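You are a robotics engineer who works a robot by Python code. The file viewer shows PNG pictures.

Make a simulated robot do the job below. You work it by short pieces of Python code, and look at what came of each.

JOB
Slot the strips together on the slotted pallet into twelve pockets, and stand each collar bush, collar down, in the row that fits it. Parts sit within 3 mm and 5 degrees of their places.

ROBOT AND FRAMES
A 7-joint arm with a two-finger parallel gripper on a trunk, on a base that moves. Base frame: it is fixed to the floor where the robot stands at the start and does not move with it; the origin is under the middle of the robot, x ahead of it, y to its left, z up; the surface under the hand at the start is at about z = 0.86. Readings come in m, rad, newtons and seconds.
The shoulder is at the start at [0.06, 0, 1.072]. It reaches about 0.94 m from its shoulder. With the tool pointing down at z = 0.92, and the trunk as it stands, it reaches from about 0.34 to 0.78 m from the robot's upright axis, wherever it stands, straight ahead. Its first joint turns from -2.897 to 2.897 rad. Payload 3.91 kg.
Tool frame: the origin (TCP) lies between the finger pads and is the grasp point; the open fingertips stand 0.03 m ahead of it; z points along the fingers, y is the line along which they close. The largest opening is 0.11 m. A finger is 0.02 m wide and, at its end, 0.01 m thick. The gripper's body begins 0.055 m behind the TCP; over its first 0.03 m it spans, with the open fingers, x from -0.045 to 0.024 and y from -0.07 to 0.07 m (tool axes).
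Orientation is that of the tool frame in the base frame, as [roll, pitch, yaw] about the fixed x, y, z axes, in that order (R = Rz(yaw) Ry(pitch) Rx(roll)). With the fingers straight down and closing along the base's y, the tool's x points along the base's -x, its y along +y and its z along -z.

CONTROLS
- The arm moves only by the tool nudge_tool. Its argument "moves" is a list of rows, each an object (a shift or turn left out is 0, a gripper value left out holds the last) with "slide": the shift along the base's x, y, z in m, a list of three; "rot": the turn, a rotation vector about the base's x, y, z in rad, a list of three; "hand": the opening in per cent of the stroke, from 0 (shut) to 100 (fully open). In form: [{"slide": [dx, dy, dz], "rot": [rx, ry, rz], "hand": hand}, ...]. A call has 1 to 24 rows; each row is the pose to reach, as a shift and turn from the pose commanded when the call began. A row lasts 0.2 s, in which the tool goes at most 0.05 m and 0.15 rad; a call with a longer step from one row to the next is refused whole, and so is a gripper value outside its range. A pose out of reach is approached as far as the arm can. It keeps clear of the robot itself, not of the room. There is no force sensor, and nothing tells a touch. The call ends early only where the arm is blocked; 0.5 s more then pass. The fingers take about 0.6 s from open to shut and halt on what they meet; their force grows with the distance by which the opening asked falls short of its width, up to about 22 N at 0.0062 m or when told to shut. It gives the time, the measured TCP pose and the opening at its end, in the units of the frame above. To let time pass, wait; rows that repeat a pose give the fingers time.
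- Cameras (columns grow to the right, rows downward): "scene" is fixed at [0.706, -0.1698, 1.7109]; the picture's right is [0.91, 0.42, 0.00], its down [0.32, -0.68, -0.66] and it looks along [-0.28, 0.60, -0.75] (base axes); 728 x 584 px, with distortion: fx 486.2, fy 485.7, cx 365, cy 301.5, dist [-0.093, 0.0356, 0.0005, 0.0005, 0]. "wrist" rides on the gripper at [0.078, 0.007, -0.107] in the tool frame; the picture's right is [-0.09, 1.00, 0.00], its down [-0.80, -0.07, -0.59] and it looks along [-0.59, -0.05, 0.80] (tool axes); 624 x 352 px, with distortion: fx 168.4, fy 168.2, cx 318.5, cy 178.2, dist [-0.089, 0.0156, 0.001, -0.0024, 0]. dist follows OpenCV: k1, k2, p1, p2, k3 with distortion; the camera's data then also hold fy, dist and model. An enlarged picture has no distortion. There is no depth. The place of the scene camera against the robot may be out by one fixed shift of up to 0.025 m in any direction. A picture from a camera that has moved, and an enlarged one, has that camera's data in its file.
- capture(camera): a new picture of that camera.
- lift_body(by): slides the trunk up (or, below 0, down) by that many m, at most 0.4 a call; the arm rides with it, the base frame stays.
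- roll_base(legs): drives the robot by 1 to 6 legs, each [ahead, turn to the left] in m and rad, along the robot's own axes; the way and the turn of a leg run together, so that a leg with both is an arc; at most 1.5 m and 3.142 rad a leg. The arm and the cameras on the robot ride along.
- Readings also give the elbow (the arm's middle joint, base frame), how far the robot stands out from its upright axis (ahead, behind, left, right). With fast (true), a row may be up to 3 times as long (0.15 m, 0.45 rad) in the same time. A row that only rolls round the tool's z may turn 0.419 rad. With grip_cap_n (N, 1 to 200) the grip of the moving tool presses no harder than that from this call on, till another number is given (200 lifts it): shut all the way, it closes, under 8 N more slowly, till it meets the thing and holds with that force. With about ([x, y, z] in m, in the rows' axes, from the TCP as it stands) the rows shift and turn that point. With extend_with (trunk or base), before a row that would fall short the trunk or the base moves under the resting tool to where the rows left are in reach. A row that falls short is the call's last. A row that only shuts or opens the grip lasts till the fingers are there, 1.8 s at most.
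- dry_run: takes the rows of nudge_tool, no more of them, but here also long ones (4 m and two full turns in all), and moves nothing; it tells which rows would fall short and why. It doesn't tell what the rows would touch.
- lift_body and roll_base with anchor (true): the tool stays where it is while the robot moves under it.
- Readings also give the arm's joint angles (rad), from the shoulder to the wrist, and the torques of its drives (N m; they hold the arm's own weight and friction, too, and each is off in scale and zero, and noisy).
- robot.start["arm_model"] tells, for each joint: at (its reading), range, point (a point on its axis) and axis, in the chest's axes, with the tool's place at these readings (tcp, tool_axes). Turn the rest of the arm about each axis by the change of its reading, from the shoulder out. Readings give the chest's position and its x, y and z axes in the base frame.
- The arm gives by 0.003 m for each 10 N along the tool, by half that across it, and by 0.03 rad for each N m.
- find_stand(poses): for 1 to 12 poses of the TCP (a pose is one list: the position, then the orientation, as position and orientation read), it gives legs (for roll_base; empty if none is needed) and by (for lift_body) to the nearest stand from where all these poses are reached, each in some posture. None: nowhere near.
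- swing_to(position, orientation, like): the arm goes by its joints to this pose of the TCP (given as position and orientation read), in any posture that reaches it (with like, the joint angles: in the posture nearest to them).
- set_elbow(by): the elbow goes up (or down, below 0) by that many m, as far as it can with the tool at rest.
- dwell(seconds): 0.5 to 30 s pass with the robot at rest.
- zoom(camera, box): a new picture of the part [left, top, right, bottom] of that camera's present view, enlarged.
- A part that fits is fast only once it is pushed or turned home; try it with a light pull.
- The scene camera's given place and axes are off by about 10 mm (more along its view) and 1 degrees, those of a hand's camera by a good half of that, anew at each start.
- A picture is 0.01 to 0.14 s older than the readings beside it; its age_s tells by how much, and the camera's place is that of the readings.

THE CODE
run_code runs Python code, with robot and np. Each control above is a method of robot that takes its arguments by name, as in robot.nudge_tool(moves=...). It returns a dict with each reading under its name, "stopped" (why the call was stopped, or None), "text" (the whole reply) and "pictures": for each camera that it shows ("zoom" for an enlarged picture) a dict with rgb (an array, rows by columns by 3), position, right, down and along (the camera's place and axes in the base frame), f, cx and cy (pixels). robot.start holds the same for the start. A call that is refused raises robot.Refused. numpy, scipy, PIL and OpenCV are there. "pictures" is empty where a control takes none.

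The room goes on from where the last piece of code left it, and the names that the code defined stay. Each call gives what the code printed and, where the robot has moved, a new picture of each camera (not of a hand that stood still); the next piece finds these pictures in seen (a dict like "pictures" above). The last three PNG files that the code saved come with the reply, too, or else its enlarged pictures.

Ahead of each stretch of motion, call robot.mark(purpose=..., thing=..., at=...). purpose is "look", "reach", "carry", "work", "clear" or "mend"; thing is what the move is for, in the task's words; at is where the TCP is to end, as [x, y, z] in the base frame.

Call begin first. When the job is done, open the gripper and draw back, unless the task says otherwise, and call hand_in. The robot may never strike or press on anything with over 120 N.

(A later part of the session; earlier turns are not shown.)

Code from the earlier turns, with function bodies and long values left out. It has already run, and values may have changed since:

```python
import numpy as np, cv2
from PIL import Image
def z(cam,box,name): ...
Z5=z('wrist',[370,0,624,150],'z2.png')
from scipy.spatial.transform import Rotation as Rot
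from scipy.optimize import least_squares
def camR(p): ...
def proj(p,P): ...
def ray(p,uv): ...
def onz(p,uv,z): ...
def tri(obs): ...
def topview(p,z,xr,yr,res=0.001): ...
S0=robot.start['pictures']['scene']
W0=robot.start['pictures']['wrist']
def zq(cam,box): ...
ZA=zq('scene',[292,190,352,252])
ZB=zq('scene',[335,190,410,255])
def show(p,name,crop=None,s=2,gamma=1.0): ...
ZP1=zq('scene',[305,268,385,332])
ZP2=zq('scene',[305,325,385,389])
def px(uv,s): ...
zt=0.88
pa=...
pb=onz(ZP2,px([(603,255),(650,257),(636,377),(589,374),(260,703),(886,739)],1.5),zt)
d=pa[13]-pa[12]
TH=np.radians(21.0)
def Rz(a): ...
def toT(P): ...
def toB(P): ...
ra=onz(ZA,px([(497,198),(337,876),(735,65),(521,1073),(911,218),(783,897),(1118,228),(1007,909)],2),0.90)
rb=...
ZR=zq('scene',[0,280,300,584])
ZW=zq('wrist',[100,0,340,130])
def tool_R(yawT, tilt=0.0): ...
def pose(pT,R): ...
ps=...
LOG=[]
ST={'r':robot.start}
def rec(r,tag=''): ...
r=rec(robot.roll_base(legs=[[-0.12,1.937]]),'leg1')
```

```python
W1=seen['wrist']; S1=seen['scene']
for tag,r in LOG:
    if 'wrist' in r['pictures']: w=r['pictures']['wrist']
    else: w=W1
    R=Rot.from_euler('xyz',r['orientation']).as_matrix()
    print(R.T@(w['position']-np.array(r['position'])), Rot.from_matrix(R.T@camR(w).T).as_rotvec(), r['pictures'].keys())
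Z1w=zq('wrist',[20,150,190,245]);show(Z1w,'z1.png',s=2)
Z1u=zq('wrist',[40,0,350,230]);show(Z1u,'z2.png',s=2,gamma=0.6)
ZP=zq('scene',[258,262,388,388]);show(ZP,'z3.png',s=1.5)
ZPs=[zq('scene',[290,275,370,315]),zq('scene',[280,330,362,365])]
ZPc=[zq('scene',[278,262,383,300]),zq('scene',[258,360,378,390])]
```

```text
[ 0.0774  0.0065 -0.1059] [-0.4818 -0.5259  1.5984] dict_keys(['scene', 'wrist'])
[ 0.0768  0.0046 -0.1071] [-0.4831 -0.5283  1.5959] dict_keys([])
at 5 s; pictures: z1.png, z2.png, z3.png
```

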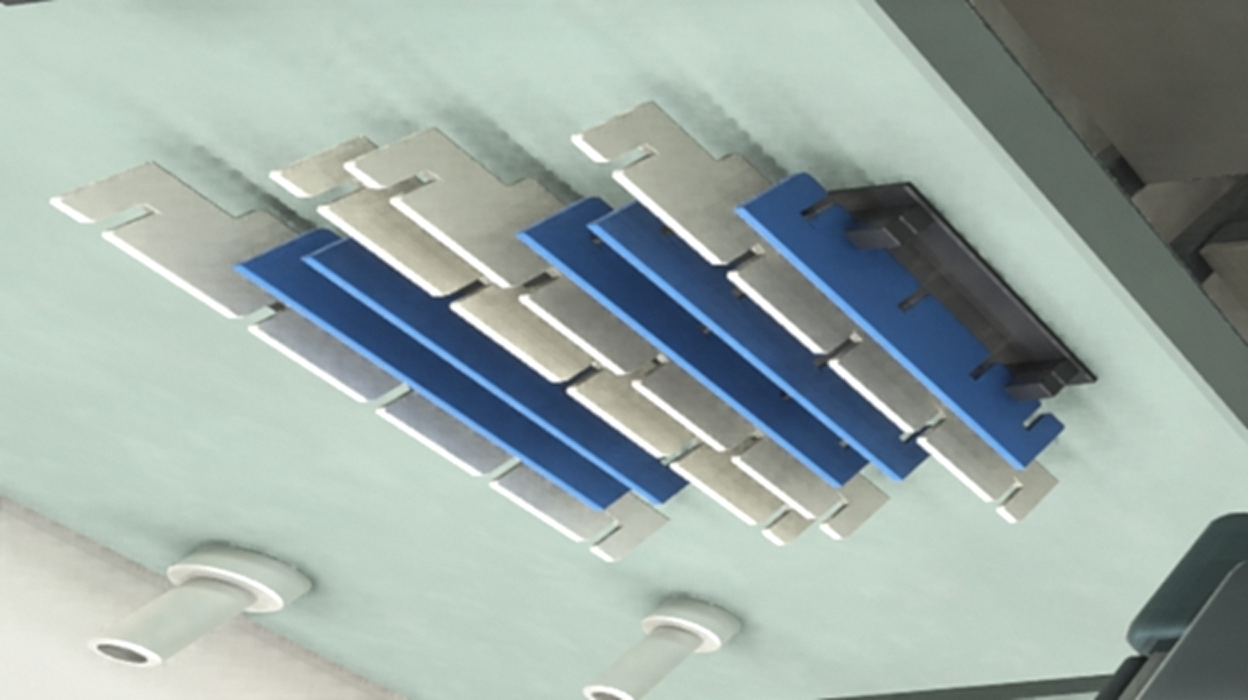

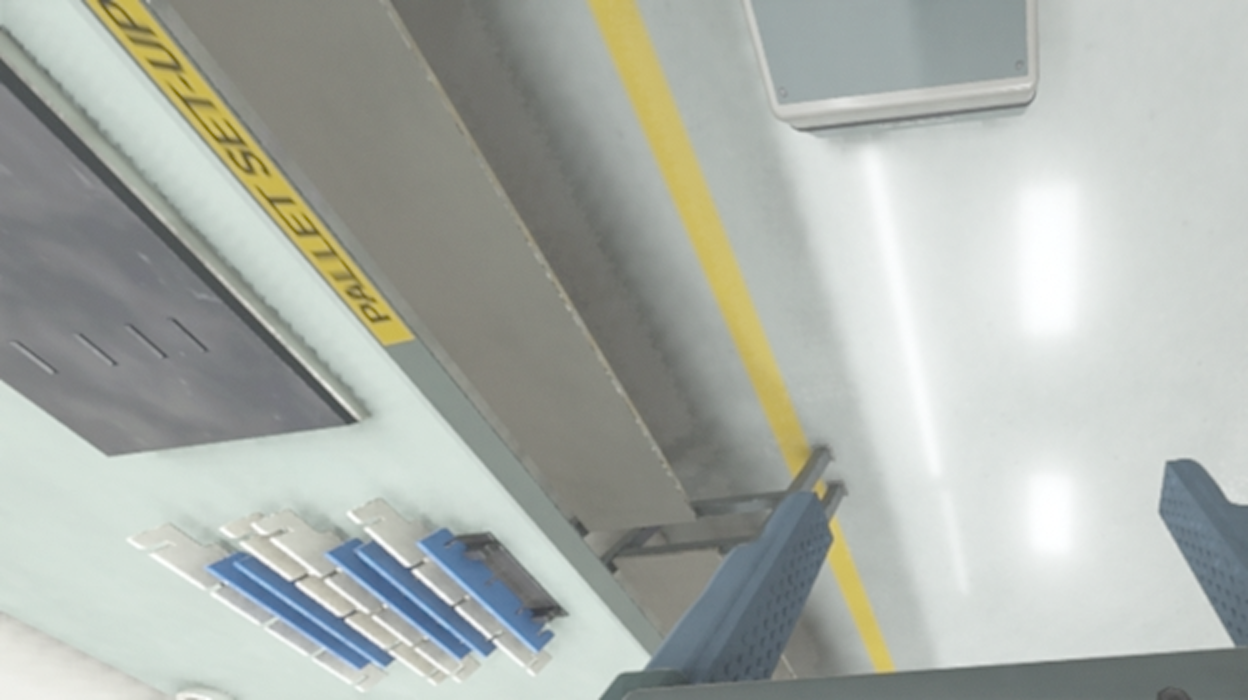

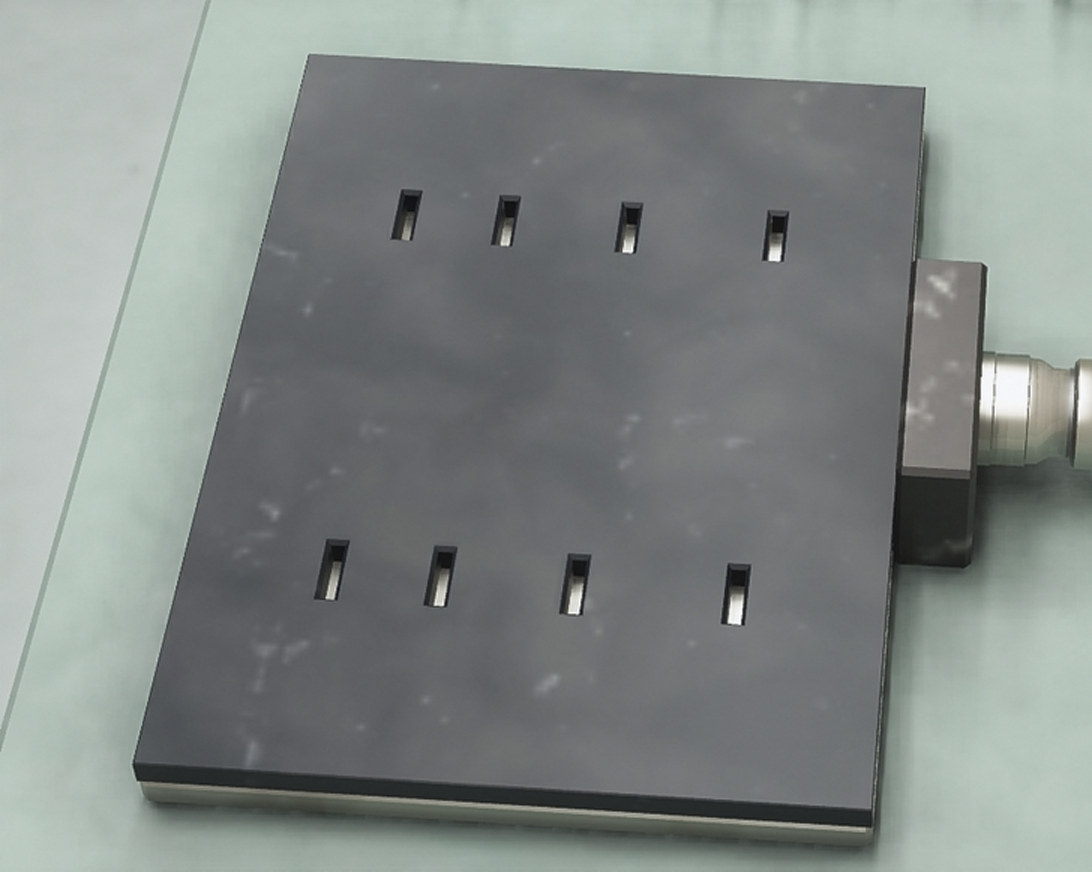

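```python
print('foot tip',toT(onz(Z1u,px([(826,452),(843,487)],2),0.03)))
print('leg base',toT(onz(Z1u,px([(790,503)],2),0.04)))
print('yellow',toT(onz(Z1u,px([(615,0),(800,465)],2),0.0)))
def onplane(p,uv,axis,val):
    d=toT(ray(p,uv)); o=toT(p['position']); t=(val-o[axis])/d[:,axis]; return o+d*t[:,None]
print('panel corner',onplane(Z1u,px([(697,520),(590,532),(790,503)],2),1,0.80))
print('base corners',toT(onz(Z1u,px([(778,118),(1036,90)],2),0.25)))
print('bench edge',toT(onz(Z1u,px([(85,0),(385,347),(640,672)],2),0.86)), toT(onz(W0,[(158,101)],0.86)))
print(toT([[-0.0582,-0.0844,0]]))
```

```text
foot tip [[0.3496 0.8499 0.03  ]
 [0.3343 0.9675 0.03  ]]
leg base [[0.5107 1.002  0.04  ]]
yellow [[ 0.4651 -0.0384  0.    ]
 [ 0.4551  0.8967  0.    ]]
panel corner [[0.486  0.8    0.4467]
 [0.7162 0.8    0.4601]
 [0.2974 0.8    0.4065]]
base corners [[ 0.1446  0.1801  0.25  ]
 [-0.2733  0.1871  0.25  ]]
bench edge [[0.3134 0.1878 0.86  ]
 [0.3088 0.3754 0.86  ]
 [0.3336 0.7902 0.86  ]] [[ 0.3024 -0.3963  0.86  ]]
[[-0.0846 -0.0579  0.    ]]
at 5 s; pictures: none, as the robot has not moved
```

```python
r=rec(robot.roll_base(legs=[[0.372,0.0],[0.16,-1.563]]),'leg2')
print(r['text']); print(toT(r['chest position']))
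```

```text
leg2 t 11.0 stopped None pT [ 489.1232  515.7712 1146.7   ] rotT [ 0.0913  0.     -0.3969] open 0.1099
t: 11.0
position: [0.2718, 0.6568, 1.1467]
orientation: [3.14, 0.0, -2.782]
opening: 0.1099
joint angles: [-0.047, 0.12, 0.23, 1.829, -0.028, 1.194, 0.286]
joint torques: [-0.01, -10.96, 0.97, -8.15, -0.07, -0.02, 0.07]
elbow: [-0.0007, 0.4519, 1.4437]
trunk travel left (down, up): [-0.517, 0.093]
robot x, y, heading: [-0.1253, 0.3913, 0.362]
stands out: [0.517, 0.252, 0.277, 0.258]
chest position: [-0.128, 0.391, 1.0725]
chest axes: [[0.9362, 0.3514, -0.0003], [-0.3514, 0.9362, -0.0001], [0.0003, 0.0002, 1.0]]
[0.0206 0.4109 1.0725]
at 11 s; pictures: scene, wrist
```

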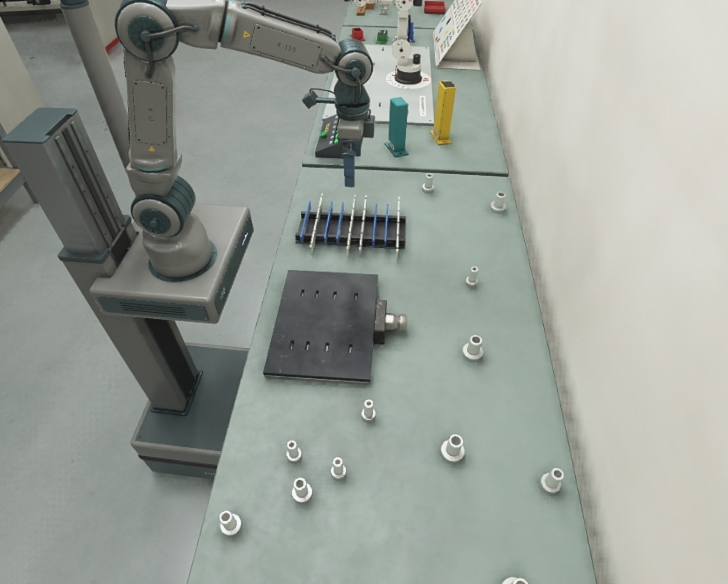

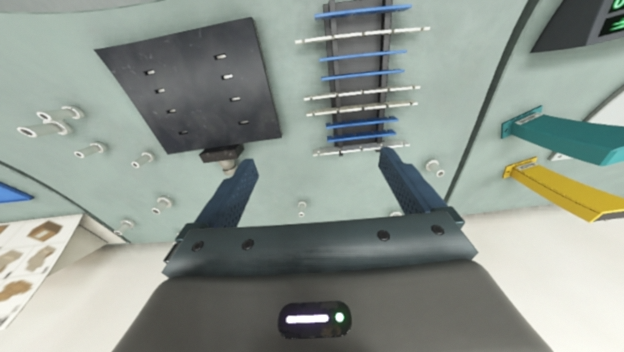

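```python
W2=seen['wrist']; S2=seen['scene']
r=ST['r'];R=Rot.from_euler('xyz',r['orientation']).as_matrix()
print(R.T@(W2['position']-np.array(r['position'])), Rot.from_matrix(R.T@camR(W2).T).as_rotvec(),W2['position'])
Z2p=zq('wrist',[90,10,290,160]);show(Z2p,'z1.png',s=2)
Z2r=zq('wrist',[290,0,436,85]);show(Z2r,'z2.png',s=2)
Z2s=zq('wrist',[295,80,430,160]);show(Z2s,'z3.png',s=2)
print(Z2p['position'],Z2p['f'],Z2r['f'],Z2s['f'])
```

```text
[ 0.0771  0.0057 -0.1071] [-0.4828 -0.528   1.5992] [0.1977 0.6349 1.2538]
[0.1977 0.6349 1.2538] 342.3 546.2 671.0
at 11 s; pictures: z1.png, z2.png, z3.png
```

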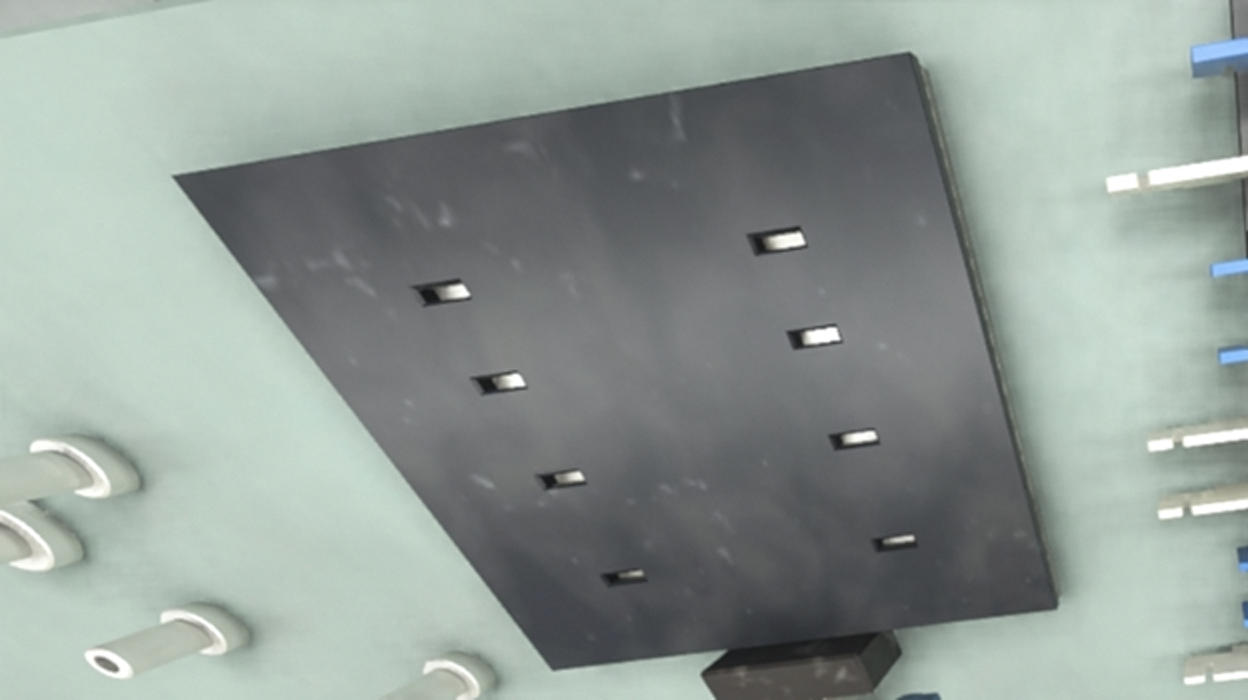

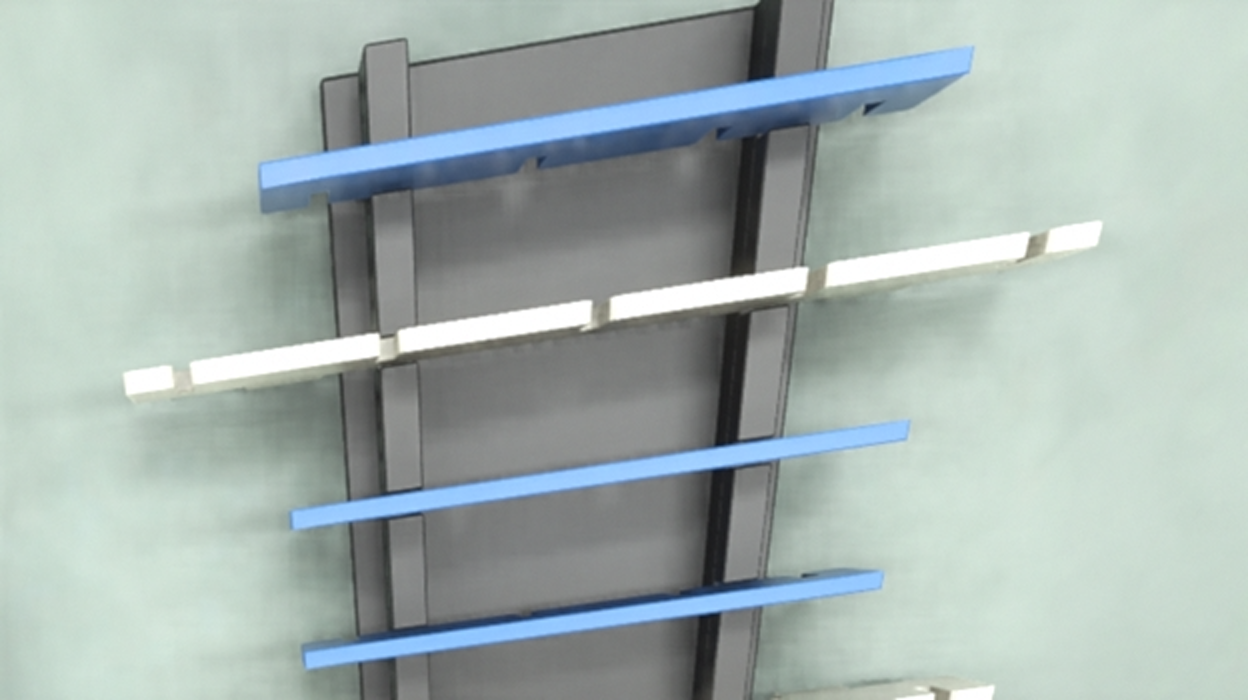

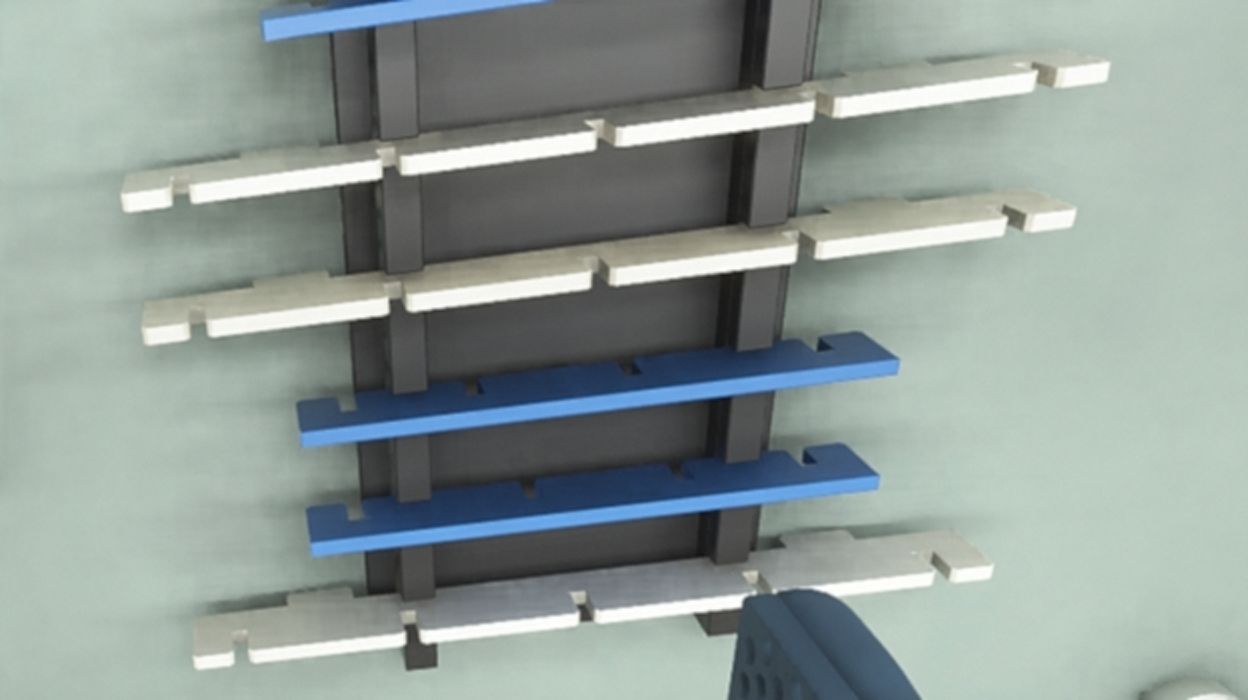

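```python
for w in (W0,W1,W2): print(w['position'],camR(w).ravel())
from scipy.ndimage import map_coordinates, gaussian_filter1d
CAL={'scene':np.zeros(6),'wrist':np.zeros(6)}
def cor(p,d=None):
    kind='scene' if np.linalg.norm(p['position']-S0['position'])<1e-3 else 'wrist'
    if d is None: d=CAL[kind]
    Rc=camR(p); U_,_,V_=np.linalg.svd(Rc); Rc=U_@V_
    q=dict(p); q['position']=p['position']+d[:3]@Rc
    Rn=Rot.from_rotvec(d[3:6]).as_matrix().T@Rc
    q['right'],q['down'],q['along']=Rn
    return q
def pT(p,PT,d=None): return proj(cor(p,d),toB(PT))
# hand-picked points for a first fit: pallet corners (u-,v-),(u-,v+),(u+,v+),(u+,v-) and blue strip ends
obs=[]
def ob(p,name,uv,s): obs.append((p,name,px(uv,s)))
for n,uv in zip(['c0','c1','c2','c3'],[(133,763),(309,54),(925,87),(871,809)]): ob(ZP,n,uv,1.5)
for n,uv in zip(['c0','c1','c2','c3'],[(173,177),(909,52),(1055,605),(553,670)]): ob(Z2p,n,uv,2)
ob(Z5,'c3',(125,246),1); ob(Z5,'c2',(525,58),1)
ob(Z1u,'c2',(108,455),2); ob(Z1u,'c1',(345,424),2)
for n,uv in zip(['b1+','b1-','b3+','b3-','b4+','b4-'],[(497,198),(337,876),(911,218),(783,897),(1118,228),(1007,909)]): ob(ZA,n,uv,2)
for n,uv in zip(['b7+','b7-','b8+','b8-'],[(798,244),(741,902),(998,254),(957,912)]): ob(ZB,n,uv,2)
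for n,uv in zip(['b1+','b1-','b3+','b3-','b4+','b4-'],[(972,58),(260,176),(909,430),(290,521),(883,580),(304,659)]): ob(Z2r,n,uv,2)
for n,uv in zip(['b7+','b7-','b8+','b8-'],[(899,366),(301,440),(879,482),(311,549)]): ob(Z2s,n,uv,2)
for n,uv in zip(['b1-','b1+','b4-','b4+','b8-','b8+'],[(738,211),(1021,467),(520,237),(838,487),(238,268),(598,510)]): ob(Z1w,n,uv,2)
names=sorted({o[1] for o in obs})
def f(x):
    cs,cw=x[:6],x[6:12]; P=x[12:].reshape(-1,3); res=[]
    for p,n,uv in obs:
        sc=np.linalg.norm(p['position']-S0['position'])<1e-3
        res+=list((pT(p,P[names.index(n)],cs if sc else cw)-uv)/0.7)
    res+=list(cs/np.array([.015]*3+[.015]*3))+list(cw/np.array([.004]*3+[.007]*3))
    zc=[P[names.index(n),2] for n in names if n[0]=='c']; zb=[P[names.index(n),2] for n in names if n[0]=='b']
    res+=list((zc-np.mean(zc))/1e-4)+list((zb-np.mean(zb))/1e-4)
    return np.array(res)
P0=[]
for n in names:
    p,_,uv=[o for o in obs if o[1]==n][0]; P0.append(toT(onz(p,uv,0.88 if n[0]=='c' else 0.9))[0])
s=least_squares(f,np.r_[np.zeros(12),np.ravel(P0)],loss='soft_l1',x_scale=1e-3)
print(s.x[:12]); print(np.round(f(s.x)[:2*len(obs)]*0.7,1))
for n,P in zip(names,s.x[12:].reshape(-1,3)): print(n,P*1000)
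CAL['scene']=s.x[:6].copy();CAL['wrist']=s.x[6:12].copy()
```

```text
[0.3902 0.1137 1.2535] [ 0.0886  0.996   0.      0.8011 -0.0713  0.5942  0.5919 -0.0526 -0.8043]
[-0.302   0.2408  1.2538] [-0.9632 -0.2688 -0.0001 -0.2162  0.7744  0.5946 -0.1598  0.5728 -0.804 ]
[0.1977 0.6349 1.2538] [-0.2657  0.9641  0.002   0.7747  0.2123  0.5956  0.5738  0.1598 -0.8033]
[-0.0018 -0.0157 -0.0058  0.0096 -0.006  -0.0183  0.0028  0.      0.001   0.0006  0.0142  0.0101]
[ 0.4 -0.2  0.   0.   0.1  0.4 -0.2  0.1 -0.5 -0.1 -0.7  0.3  0.2  2.3 -0.3 -0.2  1.2  1.  -0.5 -1.   0.4  1.2  1.   1.6 -0.1  0.2 -0.3 -0.5  0.1 -0.1  0.1
  0.6  0.  -0.  -0.3  0.   0.  -0.   0.1 -0.2  0.2  0.   0.  -0.2  0.1 -0.1 -0.   0.3 -0.1 -0.1  0.8 -0.2 -0.  -0.1  0.5  0.6 -0.  -0.1 -0.3 -0.1 -0.2 -0.
  0.2 -0.1 -0.3 -0.3 -0.7  1.4  0.1 -1.2 -0.2  0.2 -0.2 -1.1  1.1 -0.1]
b1+ [349.1555 686.0838 904.7853]
b1- [352.5358 531.5329 904.7758]
b3+ [411.5349 687.4766 904.7975]
b3- [414.7331 532.7395 904.8246]
b4+ [442.6086 688.1054 904.7922]
b4- [445.7099 533.5251 904.8085]
b7+ [535.8432 690.0374 904.7997]
b7- [539.0862 535.1593 904.7909]
b8+ [567.0433 690.5435 904.8208]
b8- [570.1221 536.0258 904.7943]
c0 [344.9218 126.6392 886.6527]
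c1 [338.7094 426.8141 886.6698]
c2 [558.7774 431.2641 886.6878]
c3 [564.335  131.1929 886.6581]
at 11 s; pictures: none, as the robot has not moved
```

```python
ZF2=[zq('wrist',[215,140,285,215]),zq('wrist',[365,135,435,215]),zq('scene',[325,135,375,195])]
MR=np.array([[-0.0886,0.996,0],[-0.8011,-0.0713,-0.5942],[-0.5919,-0.0526,0.8043]]);U_,_,V_=np.linalg.svd(MR);MR=U_@V_
MP=np.array([0.0777,0.0069,-0.107])
def toolpose(w):
    Rc=camR(w);U_,_,V_=np.linalg.svd(Rc);Rc=U_@V_
    R=Rc.T@MR; return w['position']-R@MP,R
def angT(R): return np.degrees(Rot.from_matrix(Rz(-TH)@R@np.diag([-1,1,-1.])).as_euler('xyz'))
CMD={}
CMD['p'],CMD['R']=toolpose(W2); CMD['h']=100.0
def plan(wps,vmax=0.045,wmax=0.14,ease=True,n=None,rnd=0.02,hold=0):
    # wps: list of (pT,R,hand or None); a rounded path through them, eased at both ends
    P=[CMD['p']]+[toB(w[0]) for w in wps]; Rs=[CMD['R']]+[w[1] for w in wps]; H=[CMD['h']]
    for w in wps: H.append(H[-1] if len(w)<3 or w[2] is None else w[2])
    rv=[np.zeros(3)]
    pts=[];qs=[];hs=[];cost=[0]
    for i in range(len(wps)):
        d=Rot.from_matrix(Rs[i+1]@Rs[i].T).as_rotvec()
        c=max(np.linalg.norm(P[i+1]-P[i])/vmax,np.linalg.norm(d)/wmax,1e-3)
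        m=max(2,int(c*40))
        for t in np.arange(m)/m:
            pts.append(P[i]+t*(P[i+1]-P[i])); qs.append((Rot.from_rotvec(d*t)*Rot.from_matrix(Rs[i])).as_matrix()); hs.append(H[i]+t*(H[i+1]-H[i])); cost.append(cost[-1]+c/m)
    pts.append(P[-1]);qs.append(Rs[-1]);hs.append(H[-1]); cost=np.array(cost); pts=np.array(pts); C=cost[-1]
    N=n or max(1,int(np.ceil(C+(1.5 if ease else 0))))
    wts=np.ones(N)
    if ease and N>=3:
        wts[0]=0.55; wts[-1]=0.35
        if N>=5: wts[-2]=0.75
    ss=np.cumsum(wts)/wts.sum()*C
    rows=[]
    for s_ in ss:
        k=min(np.searchsorted(cost,s_-1e-9),len(pts)-1)
        rows.append({'slide':[float(a) for a in pts[k]-CMD['p']],'rot':[float(a) for a in Rot.from_matrix(qs[k]@CMD['R'].T).as_rotvec()],'hand':float(hs[k])})
    rows+= [dict(rows[-1]) for _ in range(hold)]
    return rows
def run(rows,tag='',**kw):
    r=robot.nudge_tool(moves=rows,**kw)
    CMD['p']=CMD['p']+np.array(rows[-1]['slide']); CMD['R']=Rot.from_rotvec(rows[-1]['rot']).as_matrix()@CMD['R']; CMD['h']=rows[-1]['hand']
    ST['r']=r; LOG.append((tag,r))
    w=r['pictures'].get('wrist')
    print(tag,'rows',len(rows),'t',r['t'],'stopped',r['stopped'],'open',r['opening'],'q',r['joint angles'])
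    print('  cmd ',toT(CMD['p'])*1000,angT(CMD['R']))
    print('  read',toT(r['position'])*1000,angT(Rot.from_euler('xyz',r['orientation']).as_matrix()))
    if w is not None:
        p,R=toolpose(w); ST['p'],ST['R'],ST['w']=p,R,w; print('  cam ',toT(p)*1000,angT(R))
    if r['stopped']: print(r['text'])
    return r
def go(wps,tag='',kw={},**k): return run(plan(wps,**k),tag,**kw)
d2r=np.radians
rows=plan([([0.382,0.609,1.01],tool_R(d2r(-88.8)),20)])
print(robot.dry_run(moves=rows)['text'])
robot.mark(purpose='reach',thing='first white strip',at=list(map(float,toB([0.382,0.609,0.915]))))
r=run(rows,'in1')
```

```text
every row is in reach
in1 rows 13 t 14.1 stopped None open 0.022 q [-0.365, 0.148, 0.243, 2.238, -0.049, 0.761, 2.183]
  cmd  [ 382.  609. 1010.] [  0.    0.  -88.8]
  read [ 381.6118  610.1698 1010.4   ] [ -0.1485   0.1719 -88.8722]
at 14 s; pictures: scene, wrist, 035_zoom.png, 036_zoom.png, 037_zoom.png
```

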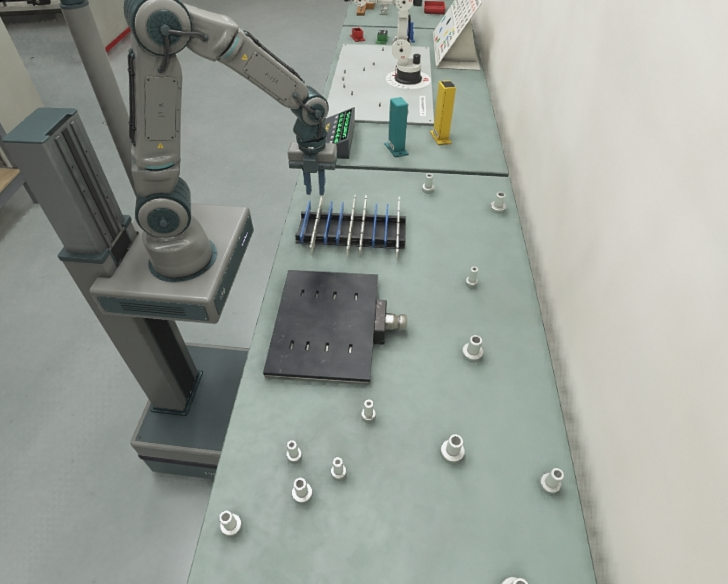

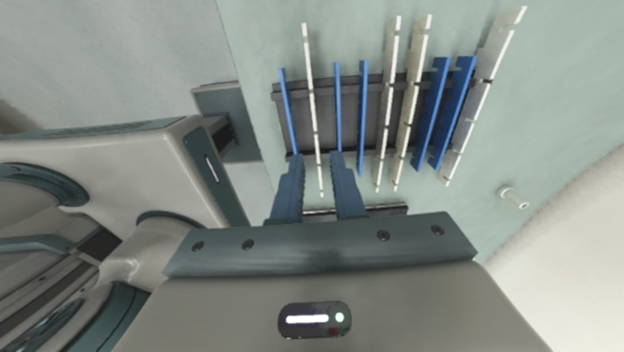

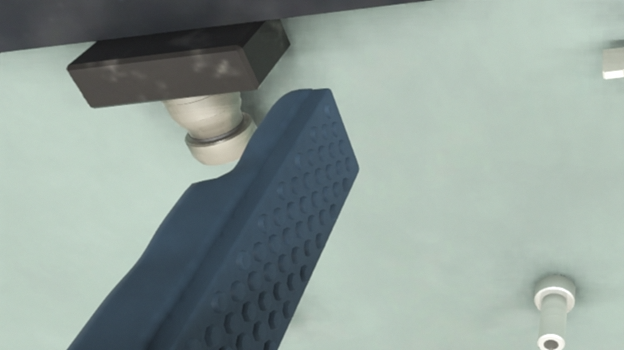

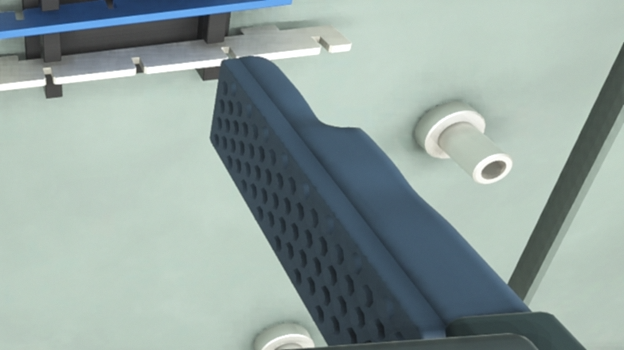

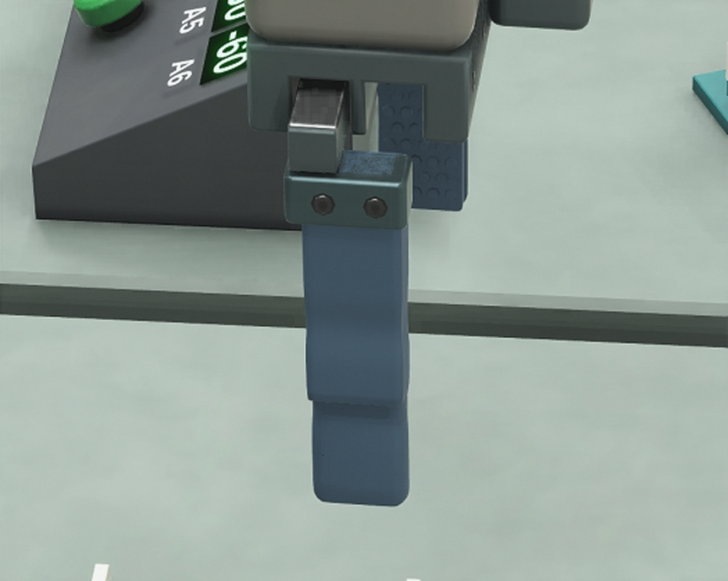

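```python
def snap():
    w=robot.capture(camera='wrist')['pictures']['wrist']
    p,R=toolpose(w); ST['p'],ST['R'],ST['w']=p,R,w; print('  cam ',toT(p)*1000,angT(R)); return w
def run(rows,tag='',**kw):
    r=robot.nudge_tool(moves=rows,**kw)
    CMD['p']=CMD['p']+np.array(rows[-1]['slide']); CMD['R']=Rot.from_rotvec(rows[-1]['rot']).as_matrix()@CMD['R']; CMD['h']=rows[-1]['hand']
    ST['r']=r; LOG.append((tag,r))
    print(tag,'rows',len(rows),'t',r['t'],'stopped',r['stopped'],'open',r['opening'],'q',r['joint angles'])
    print('  cmd ',toT(CMD['p'])*1000,angT(CMD['R']))
    print('  read',toT(r['position'])*1000,angT(Rot.from_euler('xyz',r['orientation']).as_matrix()))
    if r['stopped']: print(r['text'])
    return r
W3=snap()
Z3a=zq('wrist',[260,10,540,200]);show(Z3a,'z1.png',s=2)
Z3b=zq('wrist',[265,140,375,202]);show(Z3b,'z2.png',s=2)
Z3c=zq('scene',[285,140,345,205]);show(Z3c,'z3.png',s=1.5)
Z3d=[zq('wrist',[265,15,405,95]),zq('wrist',[380,0,540,90]),zq('wrist',[360,130,470,195]),zq('wrist',[260,80,400,160])]
```

```text
cam  [ 380.8427  608.9516 1009.7921] [ -0.1626   0.0206 -88.7659]
at 14 s; pictures: z1.png, z2.png, z3.png
```

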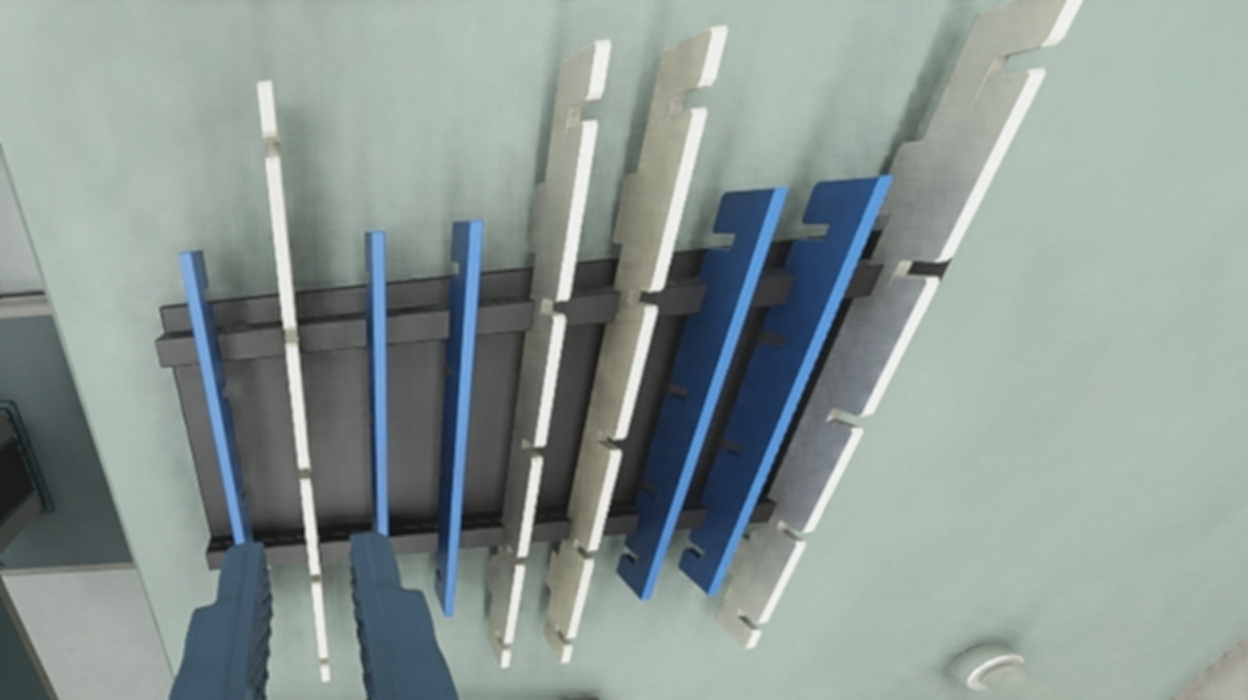

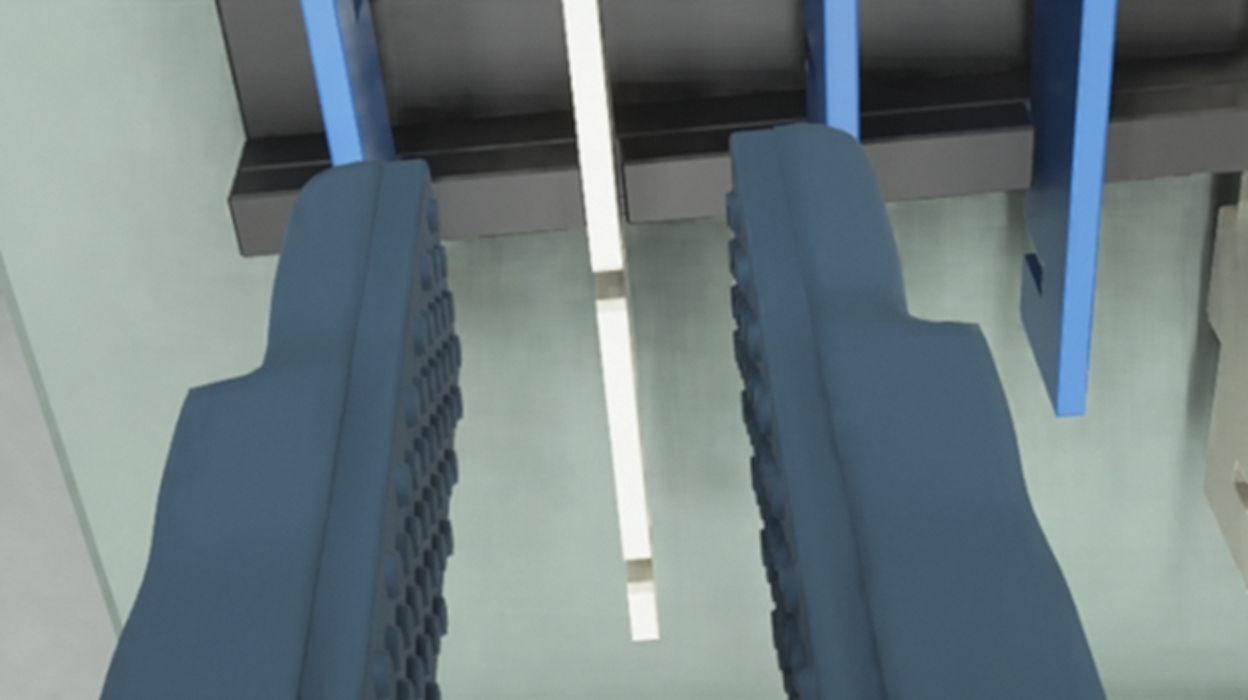

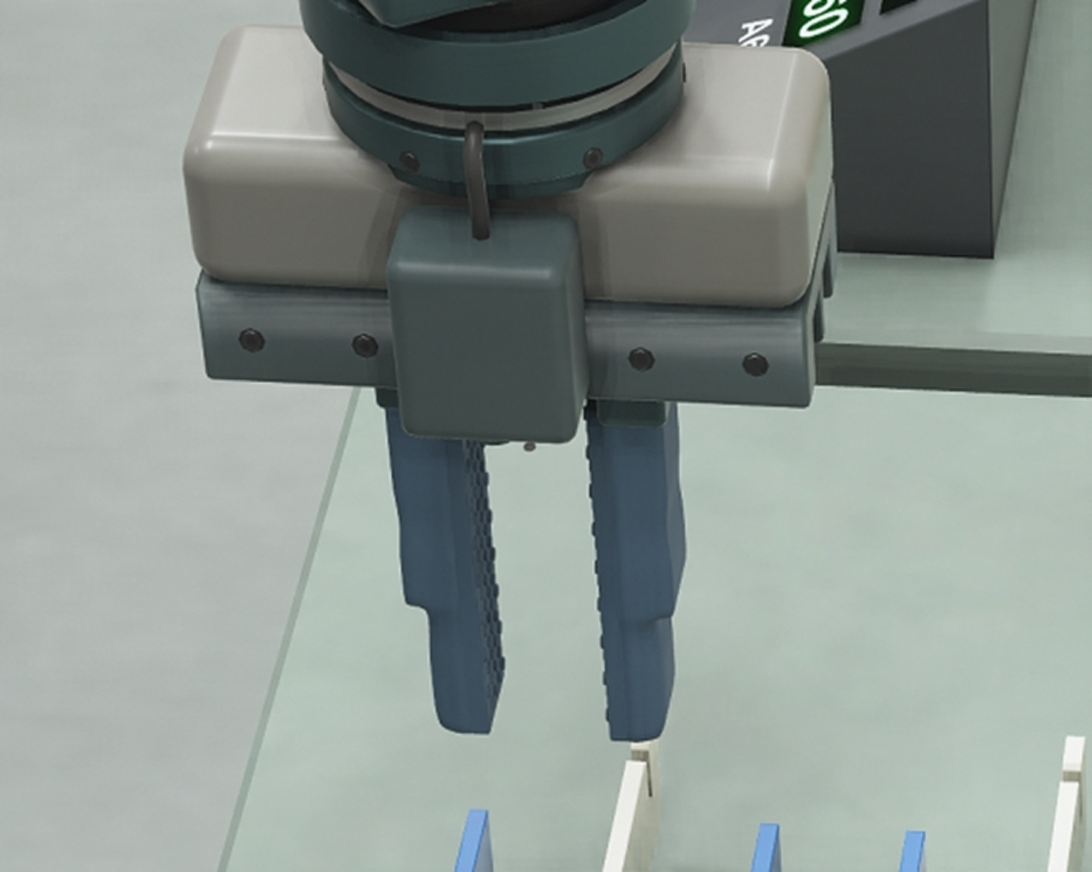

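```python
for n,uv in zip(['b1+','b1-','b3+','b3-','b4+','b4-','b7+','b7-','b8+','b8-'],[(187,253),None,(377,231),None,(476,221),(449,616),(781,187),(647,599),(885,176),(714,595)]):
    if uv: ob(Z3a,n,uv,2)
def istool(p,PF,d):   # project tool-frame points into a wrist picture
    tp,tR=toolpose(p); return proj(cor(p,d),tp+np.asarray(PF)@tR.T)
fobs=[(Z3b,W3,(0.01,-1,0.022),px((427,160),2)),(Z3b,W3,(0.01,1,0.022),px((731,133),2)),
      (ZF2[0],W2,(0.01,-1,0.11),px((330,89),1)),(ZF2[0],W2,(-0.01,-1,0.11),px((359,168),1)),(ZF2[1],W2,(0.01,1,0.11),px((222,61),1)),(ZF2[1],W2,(-0.01,1,0.11),px((210,137),1)),
      (Z3c,W3,(-0.01,-1,0.022),px((490,733),1.5)),(Z3c,W3,(-0.01,1,0.022),px((611,739),1.5))]
def issc(p): return np.linalg.norm(p['position']-S0['position'])<1e-3
def f2(x):
    res=list(f(x[:-3])); cs,cw=x[:6],x[6:12]; e=x[-3:]
    for p,w,(fx,sg,o),uv in fobs:
        tp,tR=toolpose(w); P=tp+tR@np.array([fx*(1+e[0]/0.01),sg*(o/2+e[1]),0.03+e[2]])
        res+=list((proj(cor(p,cs if issc(p) else cw),P)-uv)/1.0)
    res+=list(e/np.array([0.002,0.001,0.0007]))
    return np.array(res)
s=least_squares(f2,np.r_[s.x[:12+3*len(names)],0,0,0],loss='soft_l1',x_scale=1e-3)
print(s.x[:12],s.x[-3:]); rr=f2(s.x); print(np.round(rr[:2*len(obs)]*0.7,1)); print(np.round(rr[-19:],1))
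for n,P in zip(names,s.x[12:-3].reshape(-1,3)): print(n,P*1000)
CAL['scene']=s.x[:6].copy();CAL['wrist']=s.x[6:12].copy()
```

```text
[-0.0044 -0.0108  0.0015  0.0094 -0.0062 -0.0197 -0.0011 -0.003   0.0062  0.0075  0.0154  0.0095] [-0.0006  0.0009 -0.0001]
[ 0.2  0.  -0.1 -0.  -0.7 -0.3 -0.2 -0.1 -0.1 -0.2 -0.6  0.4  0.3  2.  -1.   0.1  2.7  1.9 -0.9  0.1  0.6  0.8  1.4  0.7 -0.1 -0.2 -0.1 -0.2  0.1 -0.3  0.3
  0.8 -0.1  0.   0.   0.1  0.1  0.2  0.4 -0.1  0.   0.3  0.2 -0.3 -0.9  0.1 -0.1  0.4 -0.5 -0.8  0.8 -0.7 -0.4 -0.9  0.7  0.   0.2 -0.8  0.1 -0.6  0.1 -0.7
  0.8 -0.5  0.4 -1.2 -0.2  2.1  0.3 -1.8 -0.3  0.9 -0.5 -1.3  0.2  0.9 -0.4 -0.4  1.5 -0.1  1.2 -0.2  0.3  0.7  1.   0.3 -0.3  1.5  1.2  0.5 -0.4  0.6]
[-0.8  0.7 -0.1  0.9  0.3 -0.4  0.  -0.4 -0.8 -1.1 -0.2  0.9 -0.7  0.  -0.1  0.2 -0.3  0.9 -0.2]
b1+ [346.8338 682.0211 899.3855]
b1- [350.4834 527.8835 899.405 ]
b3+ [408.9451 683.4966 899.3852]
b3- [412.4087 529.2204 899.4284]
b4+ [439.875  684.0587 899.3823]
b4- [443.2488 530.1384 899.4133]
b7+ [532.7404 686.1188 899.3938]
b7- [536.228  531.9518 899.3918]
b8+ [563.7565 686.6566 899.3946]
b8- [567.0904 532.9764 899.3811]
c0 [343.3836 124.5435 881.7292]
c1 [336.8332 423.3772 881.735 ]
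c2 [555.4508 428.6273 881.7505]
c3 [561.7613 129.6006 881.7123]
at 14 s; pictures: none, as the robot has not moved
```

```python
def edge_meas(img,uv,nrm,w=3.0,pol=None,sig=0.8):
    # sub-pixel edge along the normals; returns offsets and strengths
    ts=np.arange(-w-2,w+2.01,0.25); tan=np.stack([-nrm[:,1],nrm[:,0]],1); prof=0
    for a in (-1.5,-0.5,0.5,1.5):
        q=uv[:,None,:]+ts[None,:,None]*nrm[:,None,:]+a*tan[:,None,:]
        prof=prof+np.stack([map_coordinates(img[...,c].astype(np.float32),[q[...,1],q[...,0]],order=1,mode='nearest') for c in range(3)],-1)/4
    g=gaussian_filter1d(prof,sig/0.25,axis=1,order=1)/0.25
    m=np.linalg.norm(g,axis=2)/1.732 if pol is None else np.maximum(g@np.asarray(pol,float),0)
    pk=(m[:,1:-1]>=m[:,:-2])&(m[:,1:-1]>m[:,2:])&(np.abs(ts[1:-1])<=w)
    sc=np.where(pk,np.sqrt(m[:,1:-1])*np.exp(-0.5*(ts[1:-1]/(0.7*w))**2),0)
    k=sc.argmax(1)+1; i=np.arange(len(uv)); a,b,c=m[i,k-1],m[i,k],m[i,k+1]
    off=ts[k]+0.25*0.5*(a-c)/np.minimum(a-2*b+c,-1e-9)
    H,W_=img.shape[:2]; ok=(sc.max(1)>0)&(uv[:,0]>w+3)&(uv[:,0]<W_-w-4)&(uv[:,1]>w+3)&(uv[:,1]<H-w-4)
    return off,np.where(ok,b,0)
def rect(cu,cv,z,yaw,hu,hv,du=0,dv=0):
    c=np.array([[-hu,-hv],[-hu,hv],[hu,hv],[hu,-hv]])+[du,dv]; cs,sn=np.cos(yaw),np.sin(yaw)
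    P=np.c_[cu+cs*c[:,0]-sn*c[:,1],cv+sn*c[:,0]+cs*c[:,1],np.full(4,z)]
    return [(P[i],P[(i+1)%4]) for i in range(4)]   # u-, v+, u+, v-
PR={'pu':0.4493,'pv':0.2765,'pz':0.8817,'pyaw':0.0215,'phu':0.1092,'phv':0.1494,'su0':-0.063,'su1':-0.028,'su2':0.0135,'su3':0.063,'sv':0.075,'shu':0.0037,'shv':0.0116,
    'zb':0.8994,'zw':0.8994,'Lb':0.154,'Lw':0.227,'th':0.004,'wp':0.050,'wm':0.0033}
for i in range(1,10):
    PR[f'u{i}']=0.3487+0.031*(i-1);PR[f'v{i}']=0.605+0.0007*(i-1);PR[f'y{i}']=0.0225
for i,v in enumerate(CAL['scene']): PR[f'cs{i}']=v
for i,v in enumerate(CAL['wrist']): PR[f'cw{i}']=v
BLUE=[1,3,4,7,8];WHITE=[2,5,6,9]
def segs(P,name):
    if name=='pal': return rect(P['pu'],P['pv'],P['pz'],P['pyaw'],P['phu'],P['phv'])
    if name=='slots': return sum([rect(P['pu'],P['pv'],P['pz'],P['pyaw'],P['shu'],P['shv'],P[f'su{i}'],sg*P['sv']) for i in range(4) for sg in (-1,1)],[])
    i=int(name[1:])
    if i in BLUE: return rect(P[f'u{i}'],P[f'v{i}'],P['zb'],P[f'y{i}'],P['th']/2,P['Lb']/2)
    return sum([rect(P[f'u{i}'],P[f'v{i}'],P['zw'],P[f'y{i}'],P['th']/2,P['wp']/2-P['wm'],0,k*P['wp']) for k in (-1.5,-0.5,0.5,1.5)],[])
def cal(P,p,key=None):
    d=np.array([P[('cs' if issc(p) else 'cw')+str(i)] for i in range(6)])
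    if key and f'{key}0' in P: d=d+np.array([P[f'{key}{i}'] for i in range(6)])
    return d
def overlay(p,sg,name=None,s=2,d=None,col=(255,0,0),im=None):
    if im is None: im=cv2.resize(p['rgb'],None,fx=s,fy=s,interpolation=cv2.INTER_CUBIC)
    for A,B in sg:
        q=(pT(p,np.array([A,B]),d)+0.5)*s-0.5
        if np.abs(q).max()<2e4: cv2.line(im,tuple(int(a) for a in np.round(q[0]*16)),tuple(int(a) for a in np.round(q[1]*16)),col,1,cv2.LINE_AA,4)
    if name: Image.fromarray(im).save(name)
    return im
allS=[f's{i}' for i in range(1,10)]
overlay(ZP,segs(PR,'pal')+segs(PR,'slots'),'z1.png',1.5)
overlay(ZB,sum([segs(PR,n) for n in allS],[]),'z2.png',1.5)
overlay(Z3a,sum([segs(PR,n) for n in allS],[]),'z3.png',2)
```

```text
at 14 s; pictures: z1.png, z2.png, z3.png
```

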